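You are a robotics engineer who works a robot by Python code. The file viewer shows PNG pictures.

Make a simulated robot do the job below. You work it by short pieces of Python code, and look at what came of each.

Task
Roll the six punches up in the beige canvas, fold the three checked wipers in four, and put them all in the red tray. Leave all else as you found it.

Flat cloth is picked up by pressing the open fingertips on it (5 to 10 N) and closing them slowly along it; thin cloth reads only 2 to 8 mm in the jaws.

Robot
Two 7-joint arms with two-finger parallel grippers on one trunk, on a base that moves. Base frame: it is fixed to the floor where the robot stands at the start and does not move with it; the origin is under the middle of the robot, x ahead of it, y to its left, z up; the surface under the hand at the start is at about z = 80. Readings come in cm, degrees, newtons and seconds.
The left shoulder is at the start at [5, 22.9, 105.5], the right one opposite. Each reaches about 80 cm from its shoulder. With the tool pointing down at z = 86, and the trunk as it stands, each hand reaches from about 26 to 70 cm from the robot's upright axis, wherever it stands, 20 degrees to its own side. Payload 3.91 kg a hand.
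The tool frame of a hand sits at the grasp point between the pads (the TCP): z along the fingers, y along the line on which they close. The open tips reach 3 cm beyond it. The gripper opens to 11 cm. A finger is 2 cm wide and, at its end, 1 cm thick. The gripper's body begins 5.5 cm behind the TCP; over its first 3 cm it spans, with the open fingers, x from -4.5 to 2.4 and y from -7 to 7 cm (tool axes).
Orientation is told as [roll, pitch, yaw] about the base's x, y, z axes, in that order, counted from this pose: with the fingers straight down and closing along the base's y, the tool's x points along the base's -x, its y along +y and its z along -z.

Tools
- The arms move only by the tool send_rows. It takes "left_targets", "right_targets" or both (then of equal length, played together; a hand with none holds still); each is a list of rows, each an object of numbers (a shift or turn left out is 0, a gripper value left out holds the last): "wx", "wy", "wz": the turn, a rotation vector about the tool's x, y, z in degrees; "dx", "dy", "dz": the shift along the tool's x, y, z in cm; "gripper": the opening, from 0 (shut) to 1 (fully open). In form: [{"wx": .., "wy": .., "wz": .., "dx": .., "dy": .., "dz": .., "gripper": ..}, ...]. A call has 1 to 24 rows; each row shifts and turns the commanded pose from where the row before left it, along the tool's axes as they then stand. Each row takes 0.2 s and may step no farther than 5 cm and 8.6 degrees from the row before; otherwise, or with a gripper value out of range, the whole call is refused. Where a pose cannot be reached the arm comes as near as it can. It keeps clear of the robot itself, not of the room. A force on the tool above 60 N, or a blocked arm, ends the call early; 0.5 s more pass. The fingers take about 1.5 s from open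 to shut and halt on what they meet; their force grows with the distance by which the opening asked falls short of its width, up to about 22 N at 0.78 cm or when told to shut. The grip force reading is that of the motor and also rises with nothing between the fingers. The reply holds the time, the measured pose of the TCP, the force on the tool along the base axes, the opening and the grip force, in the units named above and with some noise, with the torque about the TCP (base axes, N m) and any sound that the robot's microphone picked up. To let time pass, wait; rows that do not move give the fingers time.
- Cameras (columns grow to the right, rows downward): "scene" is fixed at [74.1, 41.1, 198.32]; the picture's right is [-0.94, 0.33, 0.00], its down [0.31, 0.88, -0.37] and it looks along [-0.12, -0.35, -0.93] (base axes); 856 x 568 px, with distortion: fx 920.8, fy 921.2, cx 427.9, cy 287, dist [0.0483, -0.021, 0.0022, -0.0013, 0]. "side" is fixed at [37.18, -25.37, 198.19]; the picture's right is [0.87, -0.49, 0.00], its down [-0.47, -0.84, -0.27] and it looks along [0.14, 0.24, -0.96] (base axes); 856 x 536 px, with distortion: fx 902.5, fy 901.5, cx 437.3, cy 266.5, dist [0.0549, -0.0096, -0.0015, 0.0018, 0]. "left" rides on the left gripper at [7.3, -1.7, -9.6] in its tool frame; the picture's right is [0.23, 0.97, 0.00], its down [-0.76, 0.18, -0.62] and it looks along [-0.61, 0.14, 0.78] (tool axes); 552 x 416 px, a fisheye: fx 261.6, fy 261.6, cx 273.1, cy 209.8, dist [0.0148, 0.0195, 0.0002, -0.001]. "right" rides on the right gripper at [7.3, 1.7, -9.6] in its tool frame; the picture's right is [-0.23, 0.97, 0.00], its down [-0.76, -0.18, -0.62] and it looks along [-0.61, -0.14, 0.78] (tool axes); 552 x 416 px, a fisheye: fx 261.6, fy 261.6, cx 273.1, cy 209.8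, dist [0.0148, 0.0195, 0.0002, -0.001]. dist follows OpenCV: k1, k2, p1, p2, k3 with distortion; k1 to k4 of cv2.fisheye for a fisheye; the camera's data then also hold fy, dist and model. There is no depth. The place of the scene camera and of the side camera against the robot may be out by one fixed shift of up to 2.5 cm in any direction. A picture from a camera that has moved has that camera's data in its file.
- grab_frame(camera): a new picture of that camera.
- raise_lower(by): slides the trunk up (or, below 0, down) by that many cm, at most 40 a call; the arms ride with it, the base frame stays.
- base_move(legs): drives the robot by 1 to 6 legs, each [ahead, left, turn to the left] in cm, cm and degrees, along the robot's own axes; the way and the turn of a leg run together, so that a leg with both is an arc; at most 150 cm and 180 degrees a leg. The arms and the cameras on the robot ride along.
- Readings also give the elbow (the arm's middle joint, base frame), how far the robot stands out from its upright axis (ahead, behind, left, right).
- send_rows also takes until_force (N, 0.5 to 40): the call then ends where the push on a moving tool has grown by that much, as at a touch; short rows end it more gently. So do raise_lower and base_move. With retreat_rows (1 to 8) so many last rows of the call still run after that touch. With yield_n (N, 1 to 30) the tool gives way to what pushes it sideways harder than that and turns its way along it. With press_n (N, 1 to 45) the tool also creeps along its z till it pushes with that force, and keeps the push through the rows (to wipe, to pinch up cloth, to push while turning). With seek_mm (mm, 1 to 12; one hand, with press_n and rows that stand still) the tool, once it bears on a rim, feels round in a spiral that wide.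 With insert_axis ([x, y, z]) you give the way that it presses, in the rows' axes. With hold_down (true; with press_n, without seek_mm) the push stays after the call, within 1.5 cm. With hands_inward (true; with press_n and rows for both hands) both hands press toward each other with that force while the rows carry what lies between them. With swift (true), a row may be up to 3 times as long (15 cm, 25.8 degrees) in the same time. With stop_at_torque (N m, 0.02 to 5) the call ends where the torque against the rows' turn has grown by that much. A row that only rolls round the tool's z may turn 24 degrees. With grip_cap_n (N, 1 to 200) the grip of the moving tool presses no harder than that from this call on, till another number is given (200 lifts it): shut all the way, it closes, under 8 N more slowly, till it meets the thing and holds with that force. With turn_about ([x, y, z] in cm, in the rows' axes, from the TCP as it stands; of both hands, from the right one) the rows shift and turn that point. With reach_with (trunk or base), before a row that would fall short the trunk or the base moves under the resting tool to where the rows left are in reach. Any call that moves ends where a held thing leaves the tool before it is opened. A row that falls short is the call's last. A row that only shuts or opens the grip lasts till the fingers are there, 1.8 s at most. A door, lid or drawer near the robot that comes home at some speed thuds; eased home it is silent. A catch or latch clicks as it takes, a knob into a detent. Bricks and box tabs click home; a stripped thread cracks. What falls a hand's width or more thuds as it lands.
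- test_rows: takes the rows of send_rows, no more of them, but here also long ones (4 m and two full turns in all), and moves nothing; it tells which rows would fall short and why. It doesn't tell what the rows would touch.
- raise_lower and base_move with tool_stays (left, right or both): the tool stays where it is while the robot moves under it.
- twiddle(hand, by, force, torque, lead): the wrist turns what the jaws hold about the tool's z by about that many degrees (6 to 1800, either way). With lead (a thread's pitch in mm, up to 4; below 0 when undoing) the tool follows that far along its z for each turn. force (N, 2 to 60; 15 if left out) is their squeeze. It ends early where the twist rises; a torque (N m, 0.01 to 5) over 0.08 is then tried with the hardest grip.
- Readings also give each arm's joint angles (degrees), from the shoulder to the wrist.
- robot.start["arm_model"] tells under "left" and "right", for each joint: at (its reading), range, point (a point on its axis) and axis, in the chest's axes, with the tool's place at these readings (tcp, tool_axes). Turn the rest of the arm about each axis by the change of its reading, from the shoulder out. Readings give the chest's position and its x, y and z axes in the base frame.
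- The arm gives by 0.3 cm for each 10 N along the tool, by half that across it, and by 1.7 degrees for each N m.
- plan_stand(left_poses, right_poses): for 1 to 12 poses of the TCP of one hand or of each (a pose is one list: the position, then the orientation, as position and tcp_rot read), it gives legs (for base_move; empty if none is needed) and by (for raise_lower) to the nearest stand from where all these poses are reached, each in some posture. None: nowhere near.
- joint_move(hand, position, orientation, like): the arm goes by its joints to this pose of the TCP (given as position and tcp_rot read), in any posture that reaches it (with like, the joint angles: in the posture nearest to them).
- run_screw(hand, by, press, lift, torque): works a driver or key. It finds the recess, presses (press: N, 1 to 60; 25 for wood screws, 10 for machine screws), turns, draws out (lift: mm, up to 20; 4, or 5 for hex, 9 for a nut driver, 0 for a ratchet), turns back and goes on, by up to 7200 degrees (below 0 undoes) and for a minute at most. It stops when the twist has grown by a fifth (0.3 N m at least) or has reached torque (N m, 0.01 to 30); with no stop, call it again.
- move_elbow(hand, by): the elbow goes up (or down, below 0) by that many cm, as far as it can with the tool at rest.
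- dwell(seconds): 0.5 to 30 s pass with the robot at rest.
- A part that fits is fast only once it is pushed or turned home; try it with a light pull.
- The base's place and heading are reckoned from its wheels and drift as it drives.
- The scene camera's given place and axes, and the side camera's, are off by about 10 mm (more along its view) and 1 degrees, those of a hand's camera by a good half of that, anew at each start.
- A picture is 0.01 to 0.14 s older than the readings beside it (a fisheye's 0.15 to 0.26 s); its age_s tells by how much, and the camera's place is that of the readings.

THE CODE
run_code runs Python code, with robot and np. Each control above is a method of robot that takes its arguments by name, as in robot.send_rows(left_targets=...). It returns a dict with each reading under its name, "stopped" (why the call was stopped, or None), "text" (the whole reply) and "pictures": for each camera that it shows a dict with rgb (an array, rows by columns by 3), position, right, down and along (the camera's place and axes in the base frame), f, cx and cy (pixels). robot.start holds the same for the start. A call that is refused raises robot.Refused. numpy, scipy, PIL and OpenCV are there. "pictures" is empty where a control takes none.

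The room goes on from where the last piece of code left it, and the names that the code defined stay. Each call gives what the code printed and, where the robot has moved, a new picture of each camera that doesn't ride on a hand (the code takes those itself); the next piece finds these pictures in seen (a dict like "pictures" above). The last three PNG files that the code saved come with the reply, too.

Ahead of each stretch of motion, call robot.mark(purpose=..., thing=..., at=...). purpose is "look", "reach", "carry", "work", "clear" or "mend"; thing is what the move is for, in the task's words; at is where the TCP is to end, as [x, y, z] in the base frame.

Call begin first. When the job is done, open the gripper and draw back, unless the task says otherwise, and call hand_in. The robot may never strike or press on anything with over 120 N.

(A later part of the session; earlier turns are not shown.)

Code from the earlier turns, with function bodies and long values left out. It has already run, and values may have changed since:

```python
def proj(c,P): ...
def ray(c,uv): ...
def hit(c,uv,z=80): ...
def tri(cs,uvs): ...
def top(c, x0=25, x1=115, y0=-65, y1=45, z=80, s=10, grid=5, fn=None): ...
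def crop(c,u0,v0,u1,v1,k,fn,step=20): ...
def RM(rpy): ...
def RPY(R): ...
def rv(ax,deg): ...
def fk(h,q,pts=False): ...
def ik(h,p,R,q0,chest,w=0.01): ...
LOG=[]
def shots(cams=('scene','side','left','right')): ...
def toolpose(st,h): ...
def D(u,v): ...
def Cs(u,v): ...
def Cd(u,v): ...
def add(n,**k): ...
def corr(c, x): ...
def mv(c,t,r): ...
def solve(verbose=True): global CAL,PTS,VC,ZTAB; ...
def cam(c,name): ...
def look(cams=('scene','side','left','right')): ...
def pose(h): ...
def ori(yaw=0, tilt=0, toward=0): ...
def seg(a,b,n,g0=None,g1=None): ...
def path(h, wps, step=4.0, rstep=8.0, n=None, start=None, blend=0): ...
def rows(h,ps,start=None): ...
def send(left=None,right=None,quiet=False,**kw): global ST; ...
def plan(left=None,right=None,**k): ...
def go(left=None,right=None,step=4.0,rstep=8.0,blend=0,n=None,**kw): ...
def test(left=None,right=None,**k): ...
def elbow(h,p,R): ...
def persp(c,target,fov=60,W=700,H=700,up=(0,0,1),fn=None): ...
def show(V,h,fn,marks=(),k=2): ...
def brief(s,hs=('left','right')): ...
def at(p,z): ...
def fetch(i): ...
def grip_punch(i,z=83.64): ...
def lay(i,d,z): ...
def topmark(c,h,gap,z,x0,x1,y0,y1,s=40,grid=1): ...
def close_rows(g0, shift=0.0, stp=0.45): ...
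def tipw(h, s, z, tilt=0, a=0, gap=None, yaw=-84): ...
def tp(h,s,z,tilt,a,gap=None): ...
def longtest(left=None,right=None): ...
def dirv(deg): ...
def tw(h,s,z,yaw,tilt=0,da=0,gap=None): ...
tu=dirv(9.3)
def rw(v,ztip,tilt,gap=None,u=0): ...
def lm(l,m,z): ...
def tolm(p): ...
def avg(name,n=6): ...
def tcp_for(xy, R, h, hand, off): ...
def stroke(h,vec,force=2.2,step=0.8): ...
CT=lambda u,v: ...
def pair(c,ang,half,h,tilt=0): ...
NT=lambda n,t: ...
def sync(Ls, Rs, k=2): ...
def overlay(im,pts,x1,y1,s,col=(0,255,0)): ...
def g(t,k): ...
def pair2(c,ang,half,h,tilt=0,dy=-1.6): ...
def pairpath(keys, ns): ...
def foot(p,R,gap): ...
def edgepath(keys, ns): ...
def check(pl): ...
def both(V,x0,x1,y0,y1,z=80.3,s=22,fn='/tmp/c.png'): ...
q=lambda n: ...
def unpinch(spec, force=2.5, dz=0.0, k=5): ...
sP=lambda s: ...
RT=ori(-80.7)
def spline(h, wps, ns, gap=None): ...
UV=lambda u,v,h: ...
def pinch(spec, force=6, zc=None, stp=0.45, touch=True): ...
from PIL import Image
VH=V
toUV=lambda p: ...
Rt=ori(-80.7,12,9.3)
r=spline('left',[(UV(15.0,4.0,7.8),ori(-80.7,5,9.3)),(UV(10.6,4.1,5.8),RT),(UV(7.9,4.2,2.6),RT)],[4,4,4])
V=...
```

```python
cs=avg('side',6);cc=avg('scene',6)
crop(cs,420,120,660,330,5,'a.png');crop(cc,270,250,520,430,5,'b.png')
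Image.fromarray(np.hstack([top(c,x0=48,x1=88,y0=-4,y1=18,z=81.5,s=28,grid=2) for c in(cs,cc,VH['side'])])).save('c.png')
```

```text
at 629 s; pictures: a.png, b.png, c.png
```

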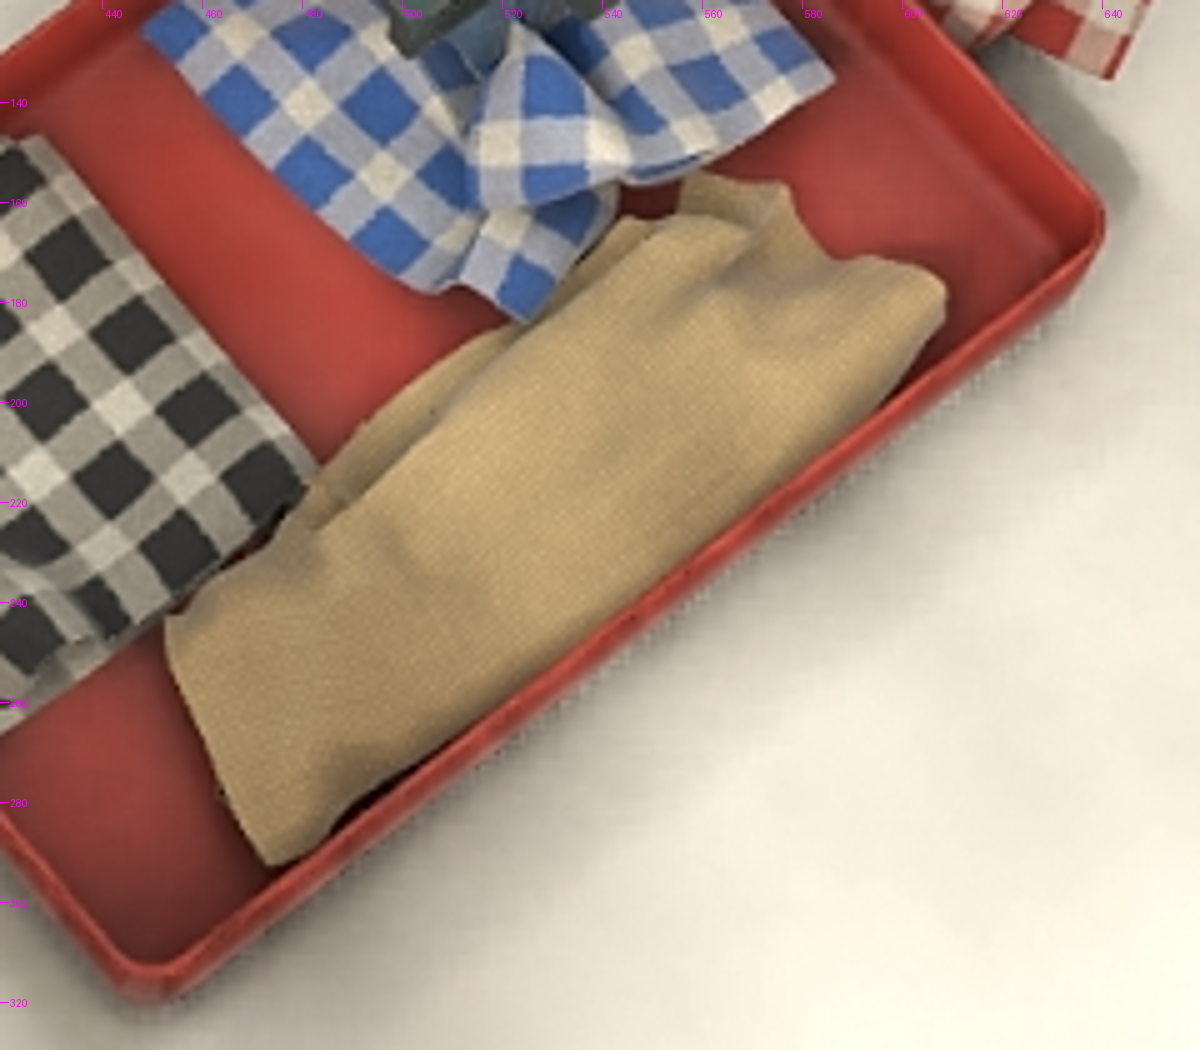

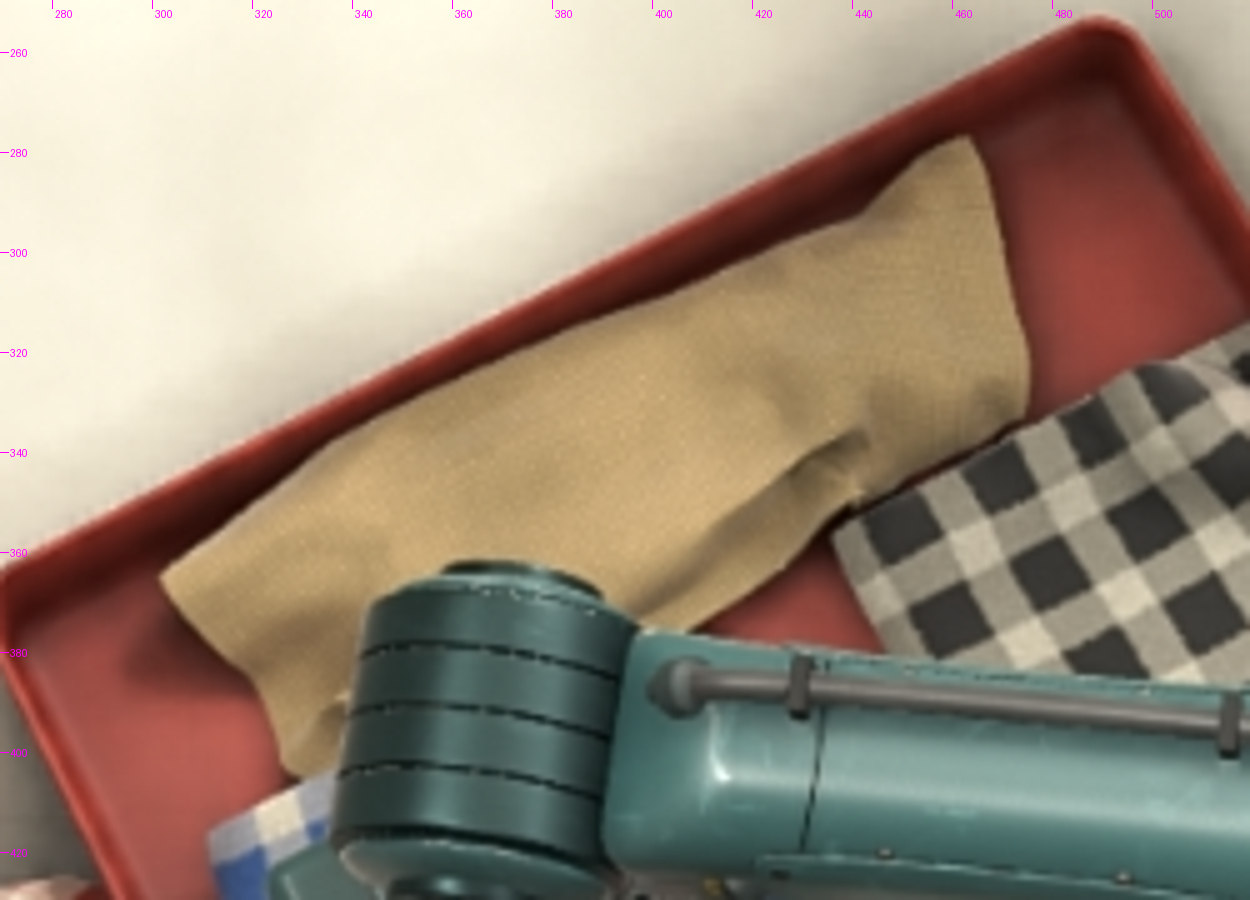

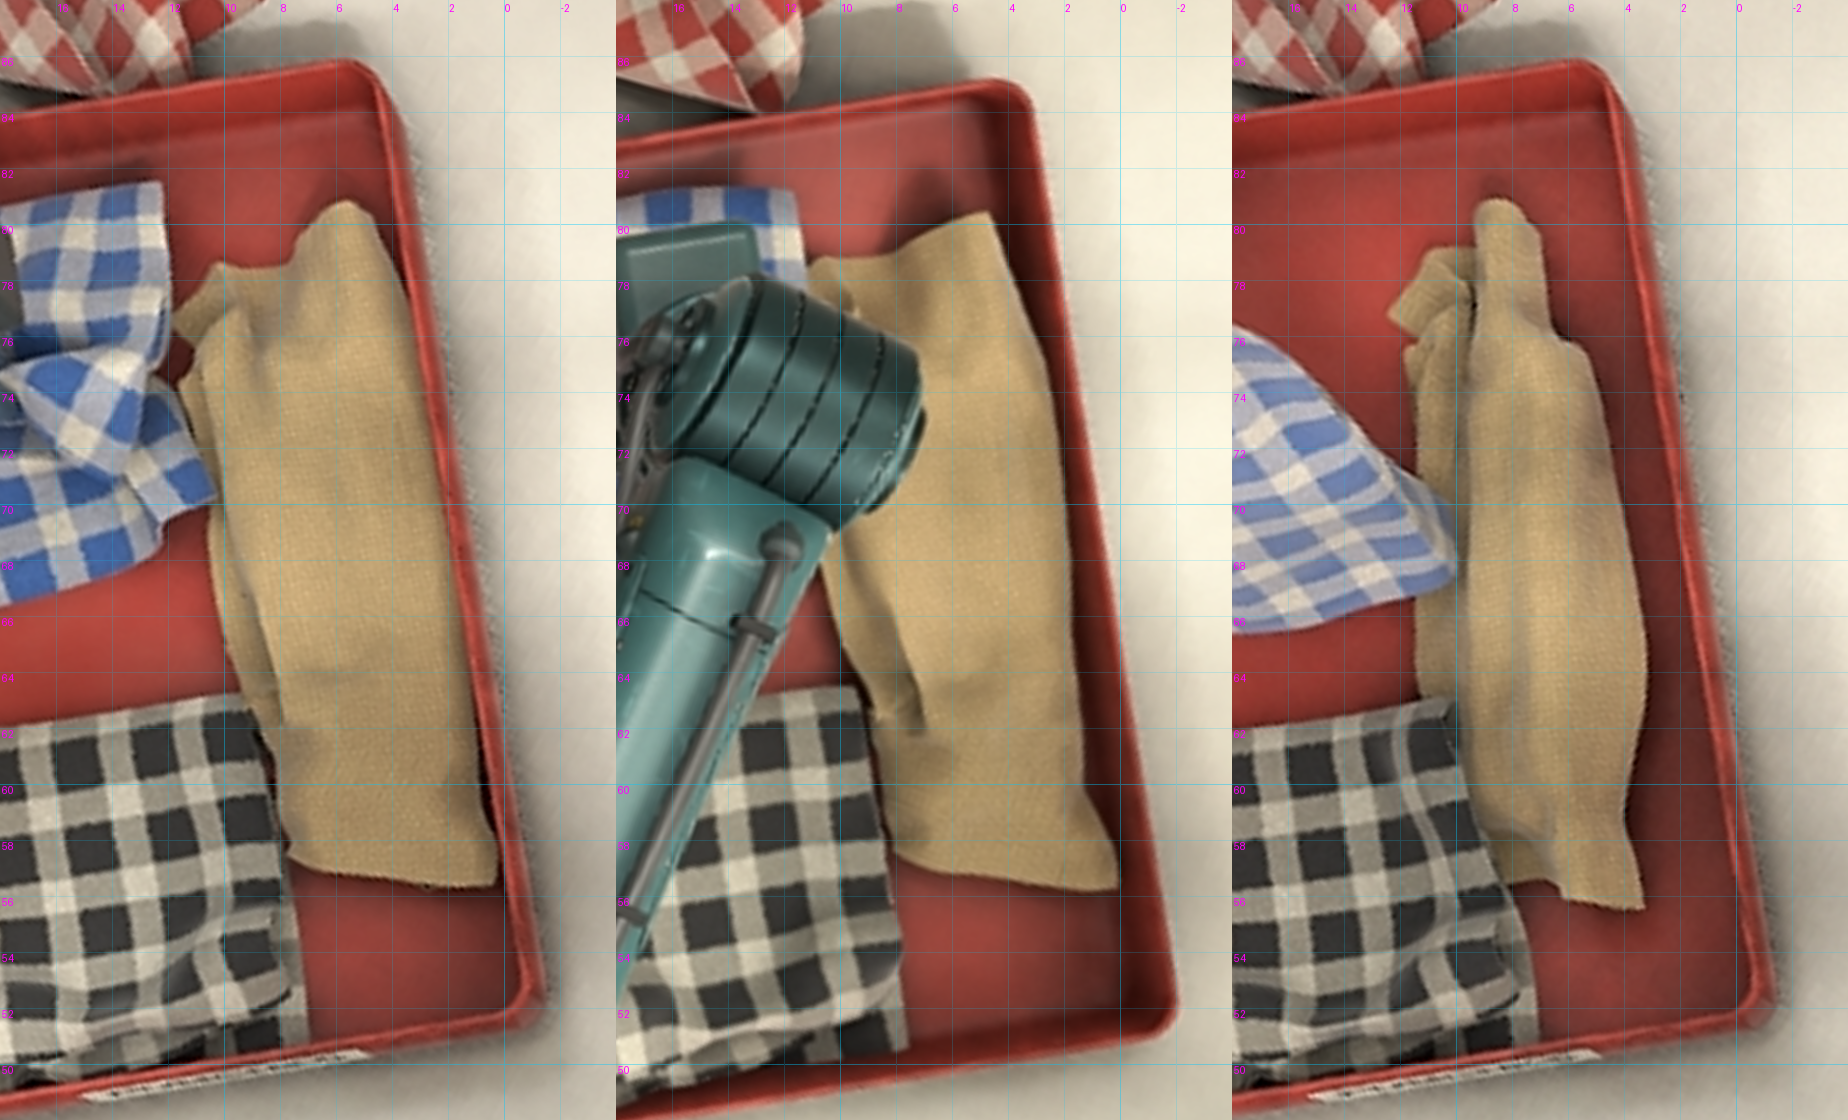

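```python
robot.mark(purpose='work',thing='blue checked wiper',at=[round(float(x),1) for x in UV(6.7,4.2,1.3)])
go(left=[(UV(6.7,4.2,1.3),RT)],step=0.6,quiet=True)
robot.mark(purpose='clear',thing='blue checked wiper',at=[round(float(x),1) for x in UV(4.6,4.2,0.4)])
unpinch({'left':(4.6,-2.1*tu)},force=3,dz=0.85)
V=look();show(V,'left','b.png');both(V,56,92,2,32,80.9,26,'a.png')
```

```text
l [70.36 17.77 84.51] [  0.    0.  -80.7] F [ 0.2 -0.3  0.5] gap 4.66 gf 0.1 elb [ 44.  32. 108.]
at 633 s; pictures: scene, side, b.png, a.png
```

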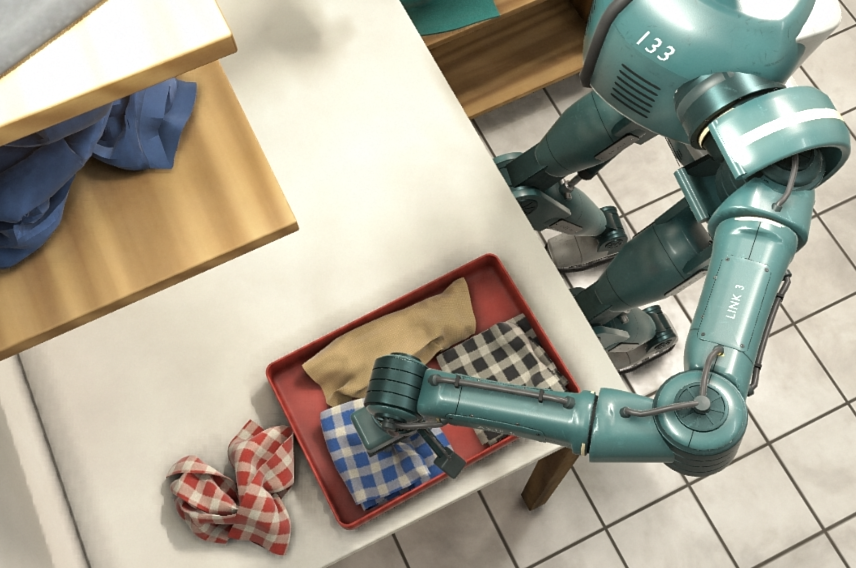

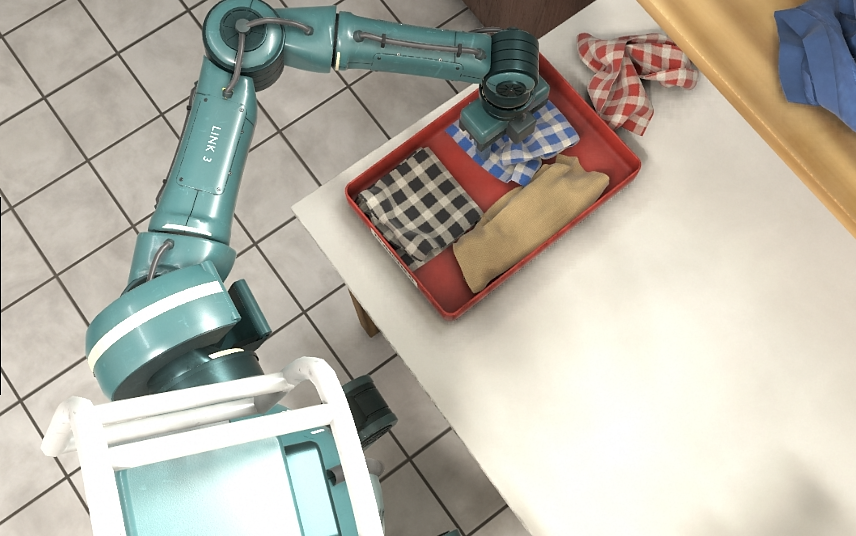

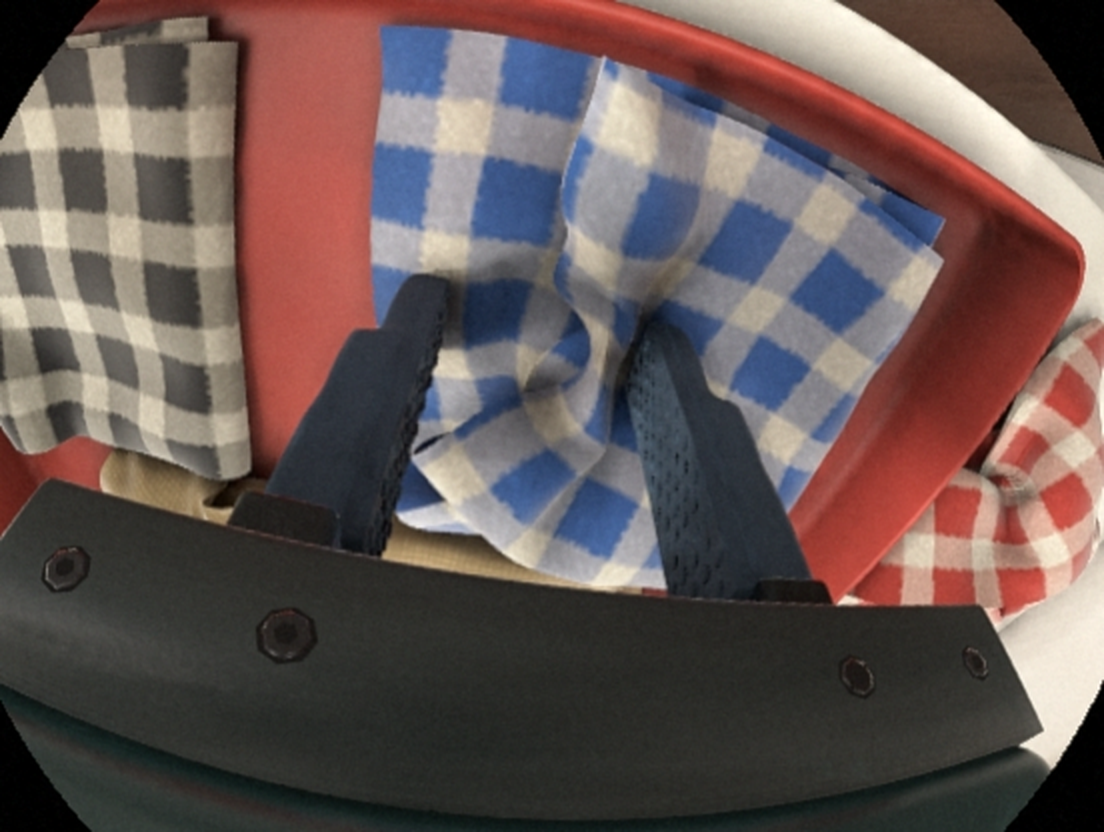

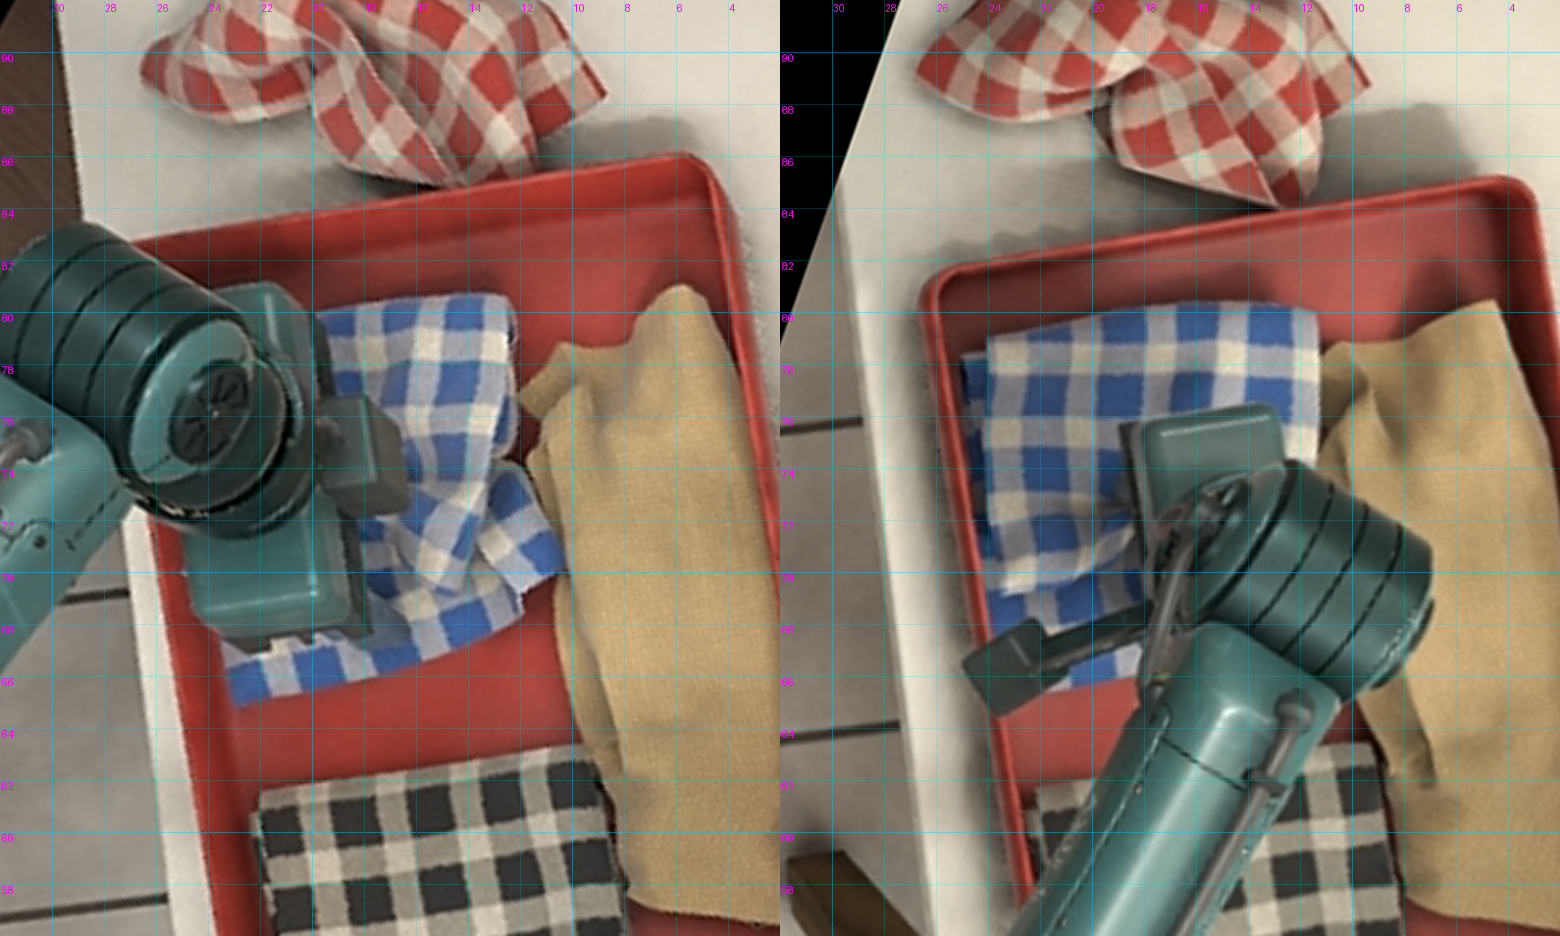

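```python
cl=avg('left',6);cs=avg('side',6)
crop(cl,170,0,480,300,4,'a.png');crop(cs,430,90,600,200,7,'b.png')
print(LOG[-2][:400]);print(LOG[-1][:400])
import os,glob
print(os.getcwd(),sorted(glob.glob('*.png')),sorted(glob.glob('/tmp/*.png'))[:40])
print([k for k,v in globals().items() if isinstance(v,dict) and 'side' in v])
```

```text
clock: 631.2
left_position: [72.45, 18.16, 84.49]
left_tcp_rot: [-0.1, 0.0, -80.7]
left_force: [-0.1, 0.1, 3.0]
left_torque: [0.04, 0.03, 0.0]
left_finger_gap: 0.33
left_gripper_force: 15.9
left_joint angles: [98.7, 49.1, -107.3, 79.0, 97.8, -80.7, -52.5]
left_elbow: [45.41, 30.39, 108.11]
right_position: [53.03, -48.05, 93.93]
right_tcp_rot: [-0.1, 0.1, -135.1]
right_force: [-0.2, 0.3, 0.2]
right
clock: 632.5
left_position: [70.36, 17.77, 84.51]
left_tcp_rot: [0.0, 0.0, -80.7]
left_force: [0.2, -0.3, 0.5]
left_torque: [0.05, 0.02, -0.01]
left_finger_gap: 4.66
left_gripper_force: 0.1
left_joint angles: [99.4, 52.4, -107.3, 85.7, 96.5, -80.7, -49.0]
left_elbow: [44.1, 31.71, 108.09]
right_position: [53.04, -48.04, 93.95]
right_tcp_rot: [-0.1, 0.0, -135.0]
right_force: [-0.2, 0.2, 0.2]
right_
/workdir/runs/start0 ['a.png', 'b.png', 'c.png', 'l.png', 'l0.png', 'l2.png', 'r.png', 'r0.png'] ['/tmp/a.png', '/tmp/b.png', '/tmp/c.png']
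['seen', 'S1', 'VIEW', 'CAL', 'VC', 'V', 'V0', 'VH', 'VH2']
at 633 s; pictures: a.png, b.png
```

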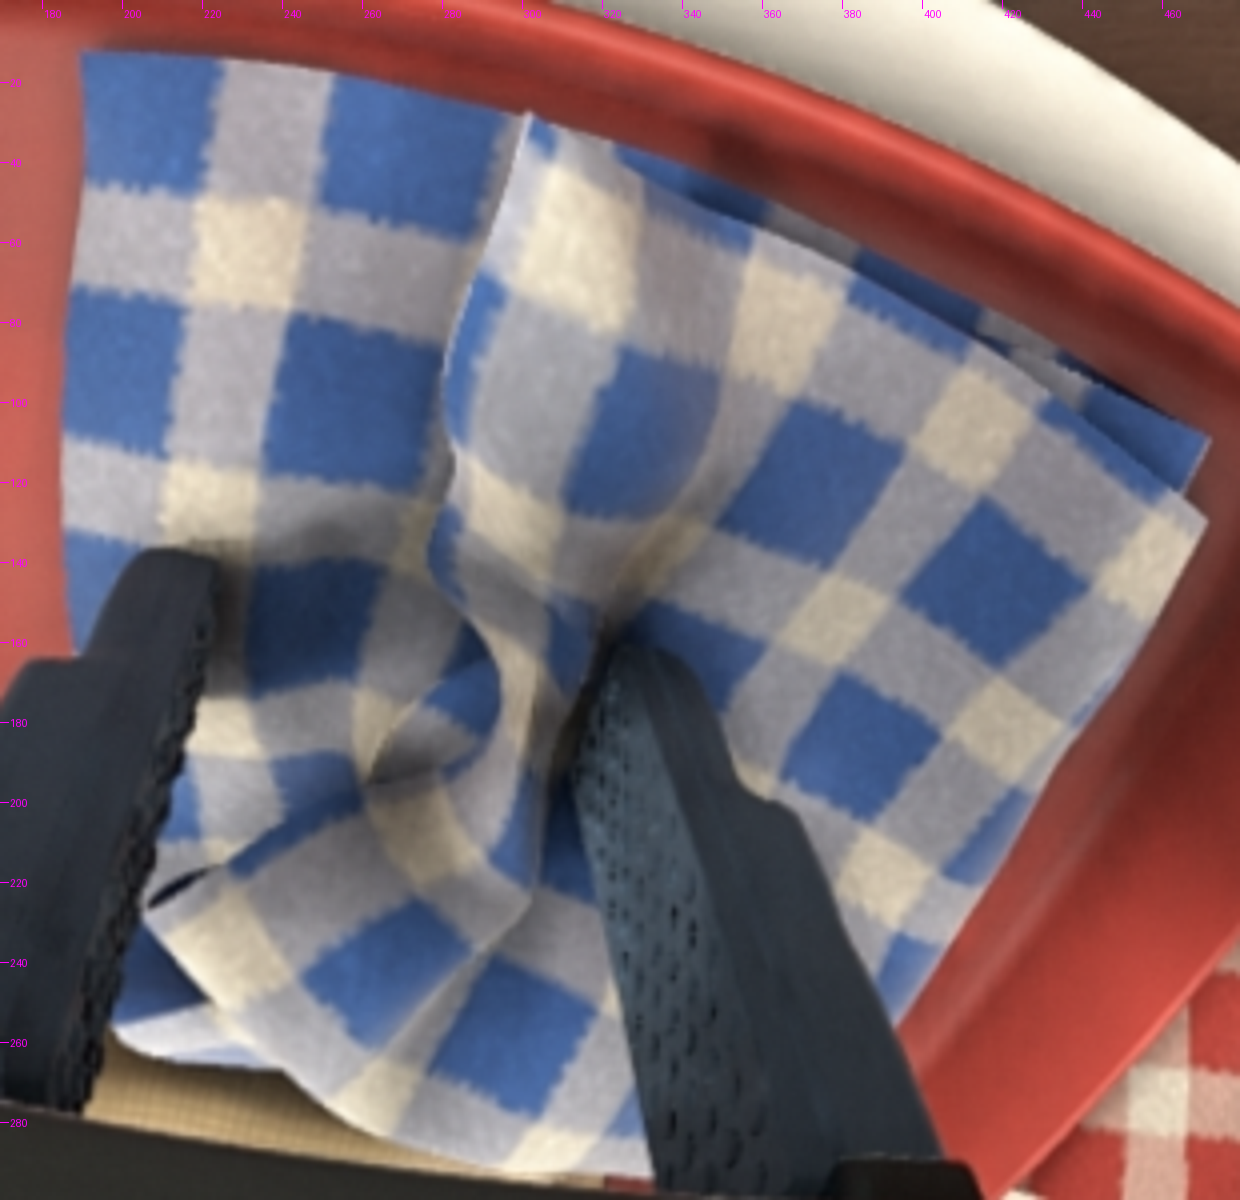

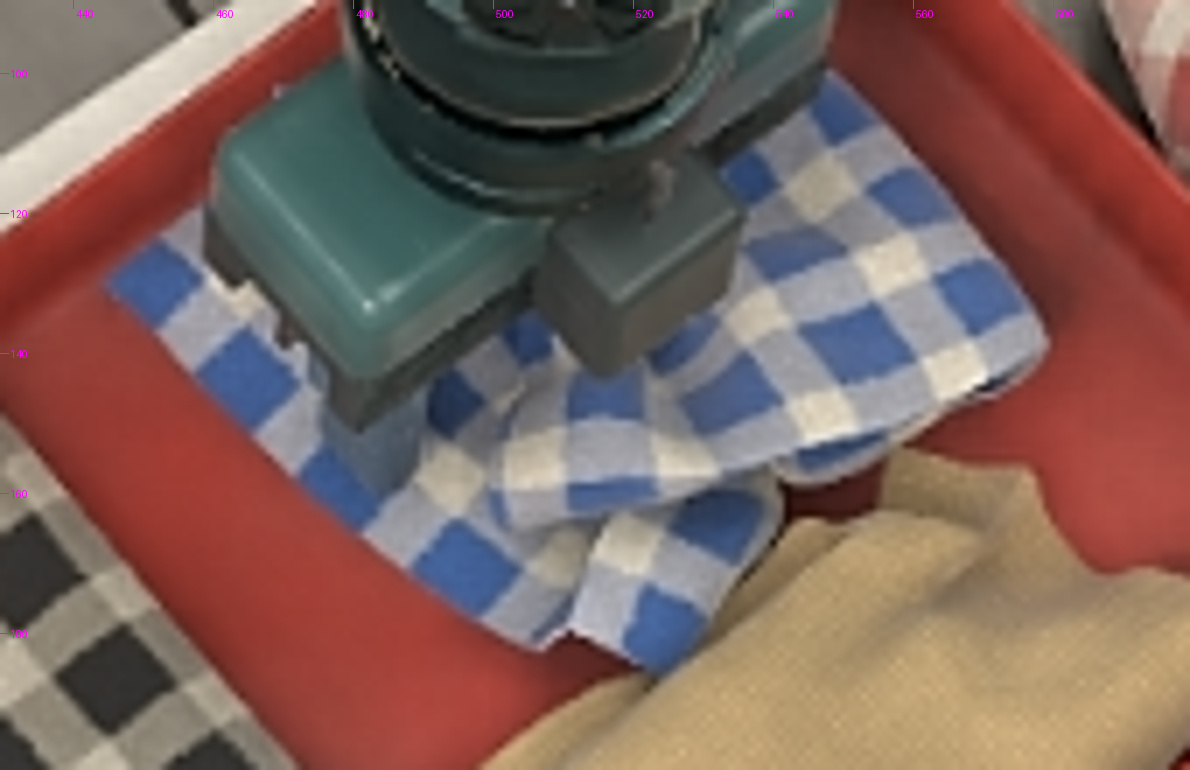

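```python
for nm in ['S1','VIEW','CAL','VC','V0']:
    d=globals()[nm]
    print(nm,{k:(type(v).__name__, list(v.keys())[:4] if isinstance(v,dict) else None) for k,v in d.items()})
ims=[]
for nm in ['S1','VC','V0']:
    c=globals()[nm]['side']
    try:
        if 'model' not in c or 'fy' not in c: c=cam(c,'side')
        ims.append(top(c,x0=40,x1=105,y0=-45,y1=32,z=80.3,s=8,grid=5))
    except Exception as e: print(nm,e)
Image.fromarray(np.hstack(ims)).save('a.png')
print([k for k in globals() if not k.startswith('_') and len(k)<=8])
```

```text
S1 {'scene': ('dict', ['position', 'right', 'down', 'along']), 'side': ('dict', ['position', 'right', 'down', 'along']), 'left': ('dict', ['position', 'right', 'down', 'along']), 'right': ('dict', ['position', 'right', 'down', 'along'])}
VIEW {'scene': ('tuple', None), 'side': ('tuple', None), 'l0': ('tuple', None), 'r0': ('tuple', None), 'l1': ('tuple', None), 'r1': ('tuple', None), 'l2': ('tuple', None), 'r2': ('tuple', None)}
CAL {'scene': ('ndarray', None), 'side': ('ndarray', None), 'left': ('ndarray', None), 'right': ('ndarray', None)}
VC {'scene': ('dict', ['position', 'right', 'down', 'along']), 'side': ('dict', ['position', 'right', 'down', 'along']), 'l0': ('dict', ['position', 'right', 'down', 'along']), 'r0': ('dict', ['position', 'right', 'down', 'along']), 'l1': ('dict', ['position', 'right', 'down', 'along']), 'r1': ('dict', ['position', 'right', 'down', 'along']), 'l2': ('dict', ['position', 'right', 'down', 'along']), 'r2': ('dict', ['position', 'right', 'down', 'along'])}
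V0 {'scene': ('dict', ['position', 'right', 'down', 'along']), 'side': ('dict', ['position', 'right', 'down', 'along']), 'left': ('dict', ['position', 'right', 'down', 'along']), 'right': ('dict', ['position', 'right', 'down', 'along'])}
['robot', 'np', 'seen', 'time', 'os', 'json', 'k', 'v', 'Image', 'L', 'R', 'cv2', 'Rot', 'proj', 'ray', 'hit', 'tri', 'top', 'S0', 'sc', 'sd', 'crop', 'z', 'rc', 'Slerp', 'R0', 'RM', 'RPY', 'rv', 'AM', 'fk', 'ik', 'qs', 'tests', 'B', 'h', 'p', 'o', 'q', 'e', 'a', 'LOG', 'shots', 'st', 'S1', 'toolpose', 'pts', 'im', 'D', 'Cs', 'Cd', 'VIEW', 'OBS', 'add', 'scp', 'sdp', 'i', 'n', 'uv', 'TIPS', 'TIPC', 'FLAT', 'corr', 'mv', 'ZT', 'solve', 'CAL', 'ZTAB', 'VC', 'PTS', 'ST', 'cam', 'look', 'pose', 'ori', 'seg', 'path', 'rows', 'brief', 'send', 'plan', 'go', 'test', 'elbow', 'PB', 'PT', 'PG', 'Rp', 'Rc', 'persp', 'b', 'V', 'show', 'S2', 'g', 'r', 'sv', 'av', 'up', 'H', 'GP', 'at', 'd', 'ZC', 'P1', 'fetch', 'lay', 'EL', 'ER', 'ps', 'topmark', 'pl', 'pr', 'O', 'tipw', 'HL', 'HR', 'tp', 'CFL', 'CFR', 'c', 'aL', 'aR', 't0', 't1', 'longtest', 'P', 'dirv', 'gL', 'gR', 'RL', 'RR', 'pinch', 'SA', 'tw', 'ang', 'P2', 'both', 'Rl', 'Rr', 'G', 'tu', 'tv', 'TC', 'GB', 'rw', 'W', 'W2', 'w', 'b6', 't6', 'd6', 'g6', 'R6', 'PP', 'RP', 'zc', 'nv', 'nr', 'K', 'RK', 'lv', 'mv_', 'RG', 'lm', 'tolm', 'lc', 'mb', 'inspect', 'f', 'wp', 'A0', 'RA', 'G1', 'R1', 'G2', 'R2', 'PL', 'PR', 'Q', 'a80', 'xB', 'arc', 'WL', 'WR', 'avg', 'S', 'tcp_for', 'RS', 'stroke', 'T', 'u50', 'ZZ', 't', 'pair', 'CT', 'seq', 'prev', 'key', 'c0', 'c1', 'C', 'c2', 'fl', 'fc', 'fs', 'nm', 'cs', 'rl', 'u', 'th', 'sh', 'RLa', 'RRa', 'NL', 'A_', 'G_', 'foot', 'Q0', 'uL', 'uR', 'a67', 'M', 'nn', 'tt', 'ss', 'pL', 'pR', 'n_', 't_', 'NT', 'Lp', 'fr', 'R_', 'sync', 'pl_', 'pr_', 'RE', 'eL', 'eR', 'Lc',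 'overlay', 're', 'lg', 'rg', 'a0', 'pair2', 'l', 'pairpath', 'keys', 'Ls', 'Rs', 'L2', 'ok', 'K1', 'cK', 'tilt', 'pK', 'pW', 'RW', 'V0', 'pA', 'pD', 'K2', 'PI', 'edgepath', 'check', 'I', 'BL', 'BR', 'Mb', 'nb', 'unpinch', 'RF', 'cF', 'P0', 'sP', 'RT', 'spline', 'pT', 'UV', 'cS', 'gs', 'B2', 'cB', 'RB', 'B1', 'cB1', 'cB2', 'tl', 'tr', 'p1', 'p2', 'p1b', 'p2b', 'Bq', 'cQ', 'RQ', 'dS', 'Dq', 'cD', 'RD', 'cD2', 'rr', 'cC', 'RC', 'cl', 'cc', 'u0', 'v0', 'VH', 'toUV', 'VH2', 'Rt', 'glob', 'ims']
at 633 s; pictures: a.png
```

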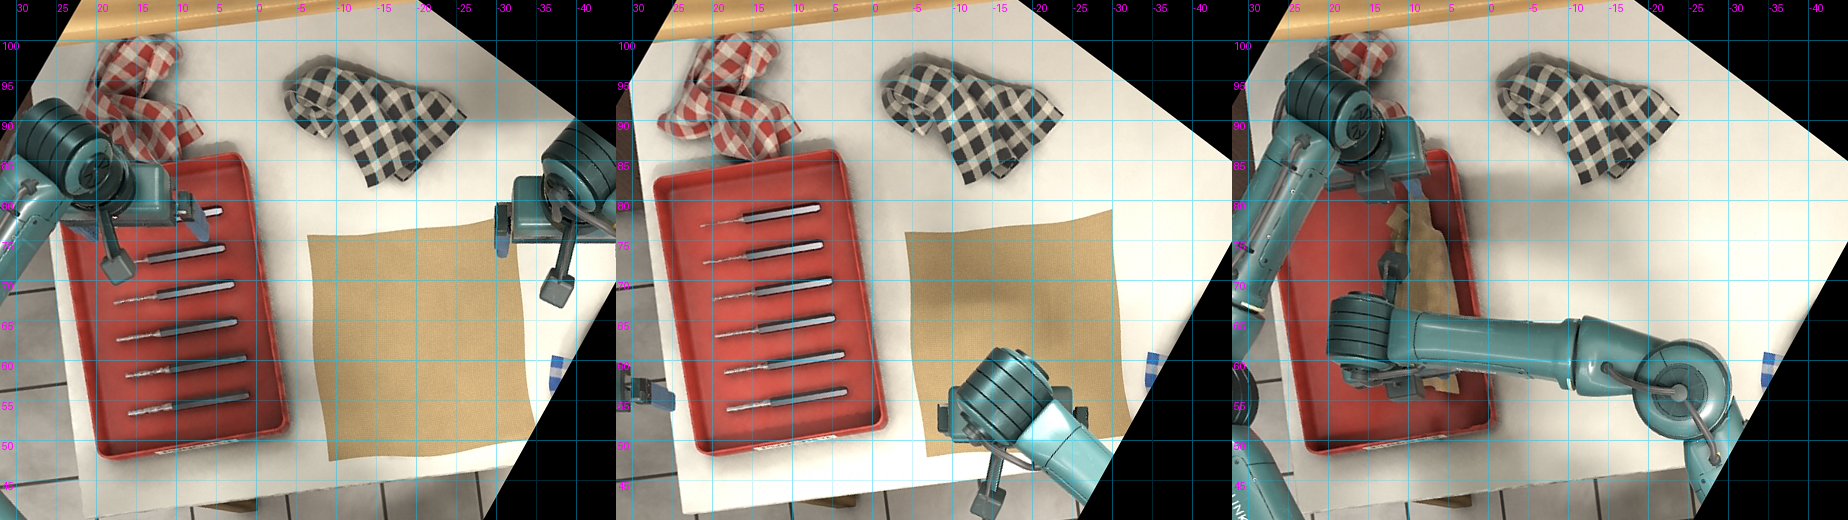

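```python
robot.mark(purpose='mend',thing='blue checked wiper',at=[round(float(x),1) for x in UV(6.7,4.2,0.8)])
pinch({'left':(None,RT,4.66,2.15*tu)},force=4,touch=False)
V=look(('left',));crop(V['left'],170,0,480,300,4,'a.png')
```

```text
l [72.5  18.1  84.36] [  0.4   0.2 -80.4] F [-1.3 -0.4  4.1] gap 0.78 gf 4.2 elb [ 45.  30. 108.]
at 636 s; pictures: scene, side, a.png
```

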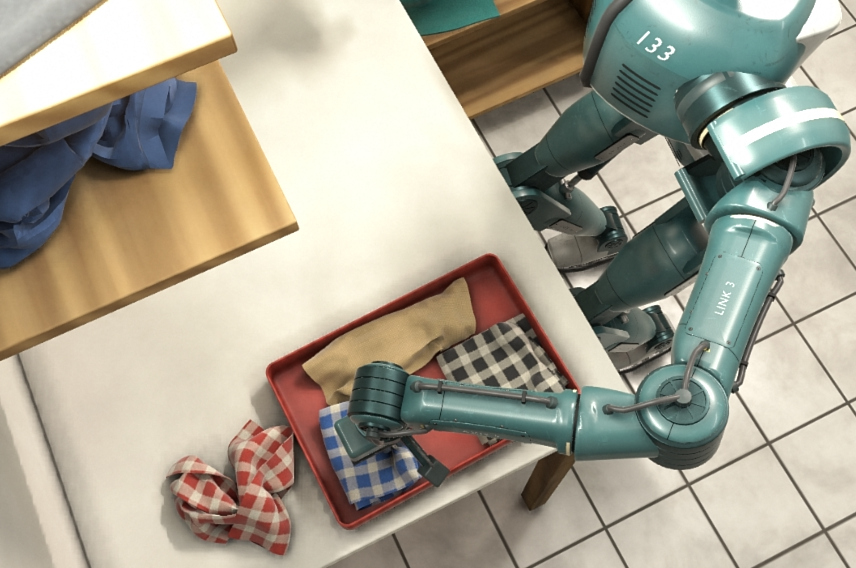

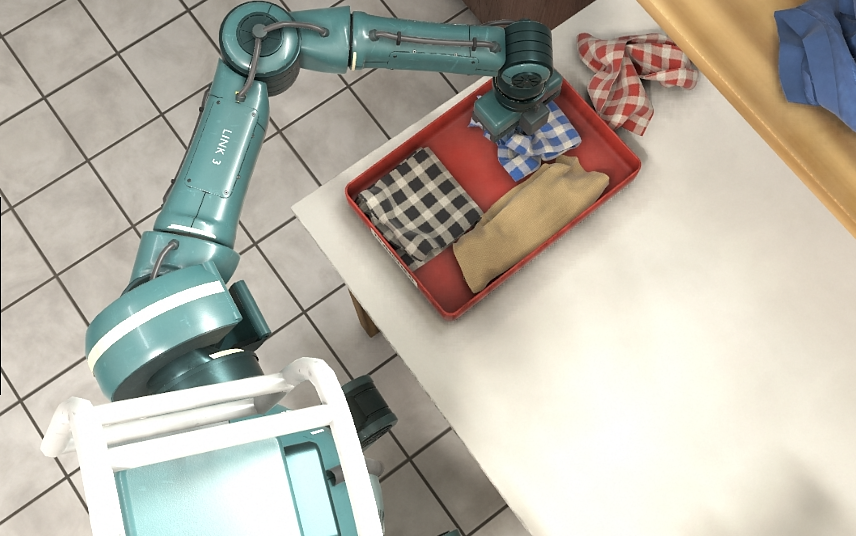

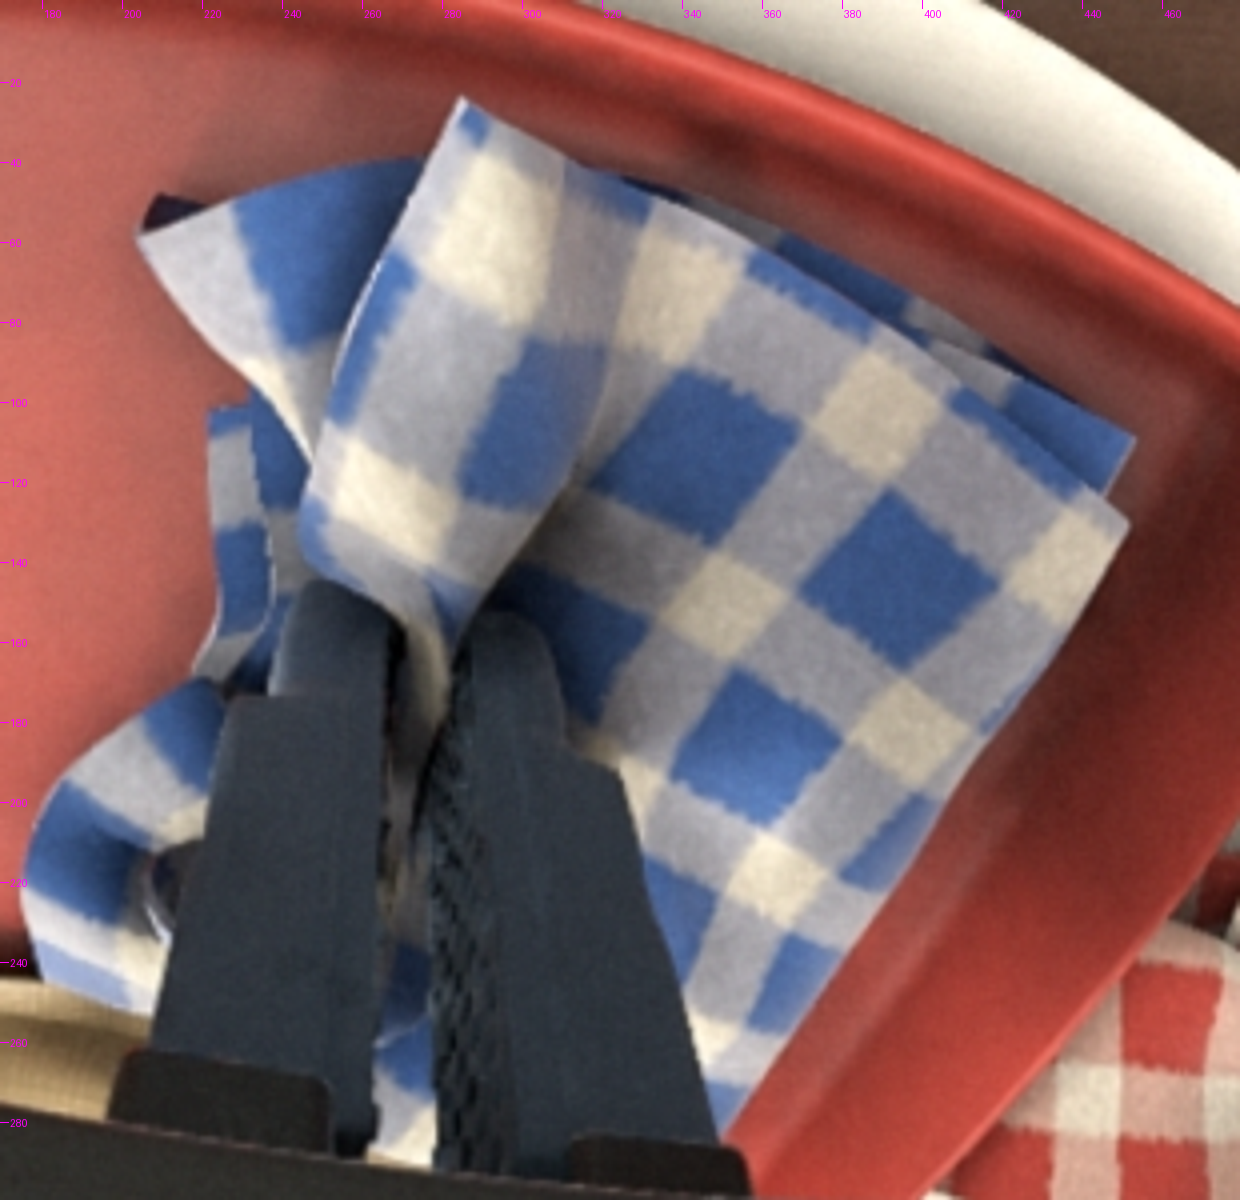

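```python
robot.mark(purpose='mend',thing='blue checked wiper',at=[round(float(x),1) for x in UV(4.5,4.2,0.7)])
R=pose('left')[1];d=R.T@(-2.05*tu);gs=np.linspace(1.4,4.9,6);g0=0.78;r=[]
for x in gs:
    f=(x-g0)/(4.9-0.78);r.append({'gripper':float(x/11),'dx':float(d[0]*f),'dy':float(d[1]*f)});g0=x
send(left=r+[{}],press_n=4)
V=look();crop(V['left'],150,0,480,300,4,'a.png');crop(V['side'],430,90,600,200,7,'b.png')
```

```text
l [70.57 17.83 84.26] [  0.4   0.1 -80.4] F [ 0.5 -0.1  2.9] gap 4.88 gf 0.1 elb [ 44.  32. 108.]
at 638 s; pictures: scene, side, a.png, b.png
```

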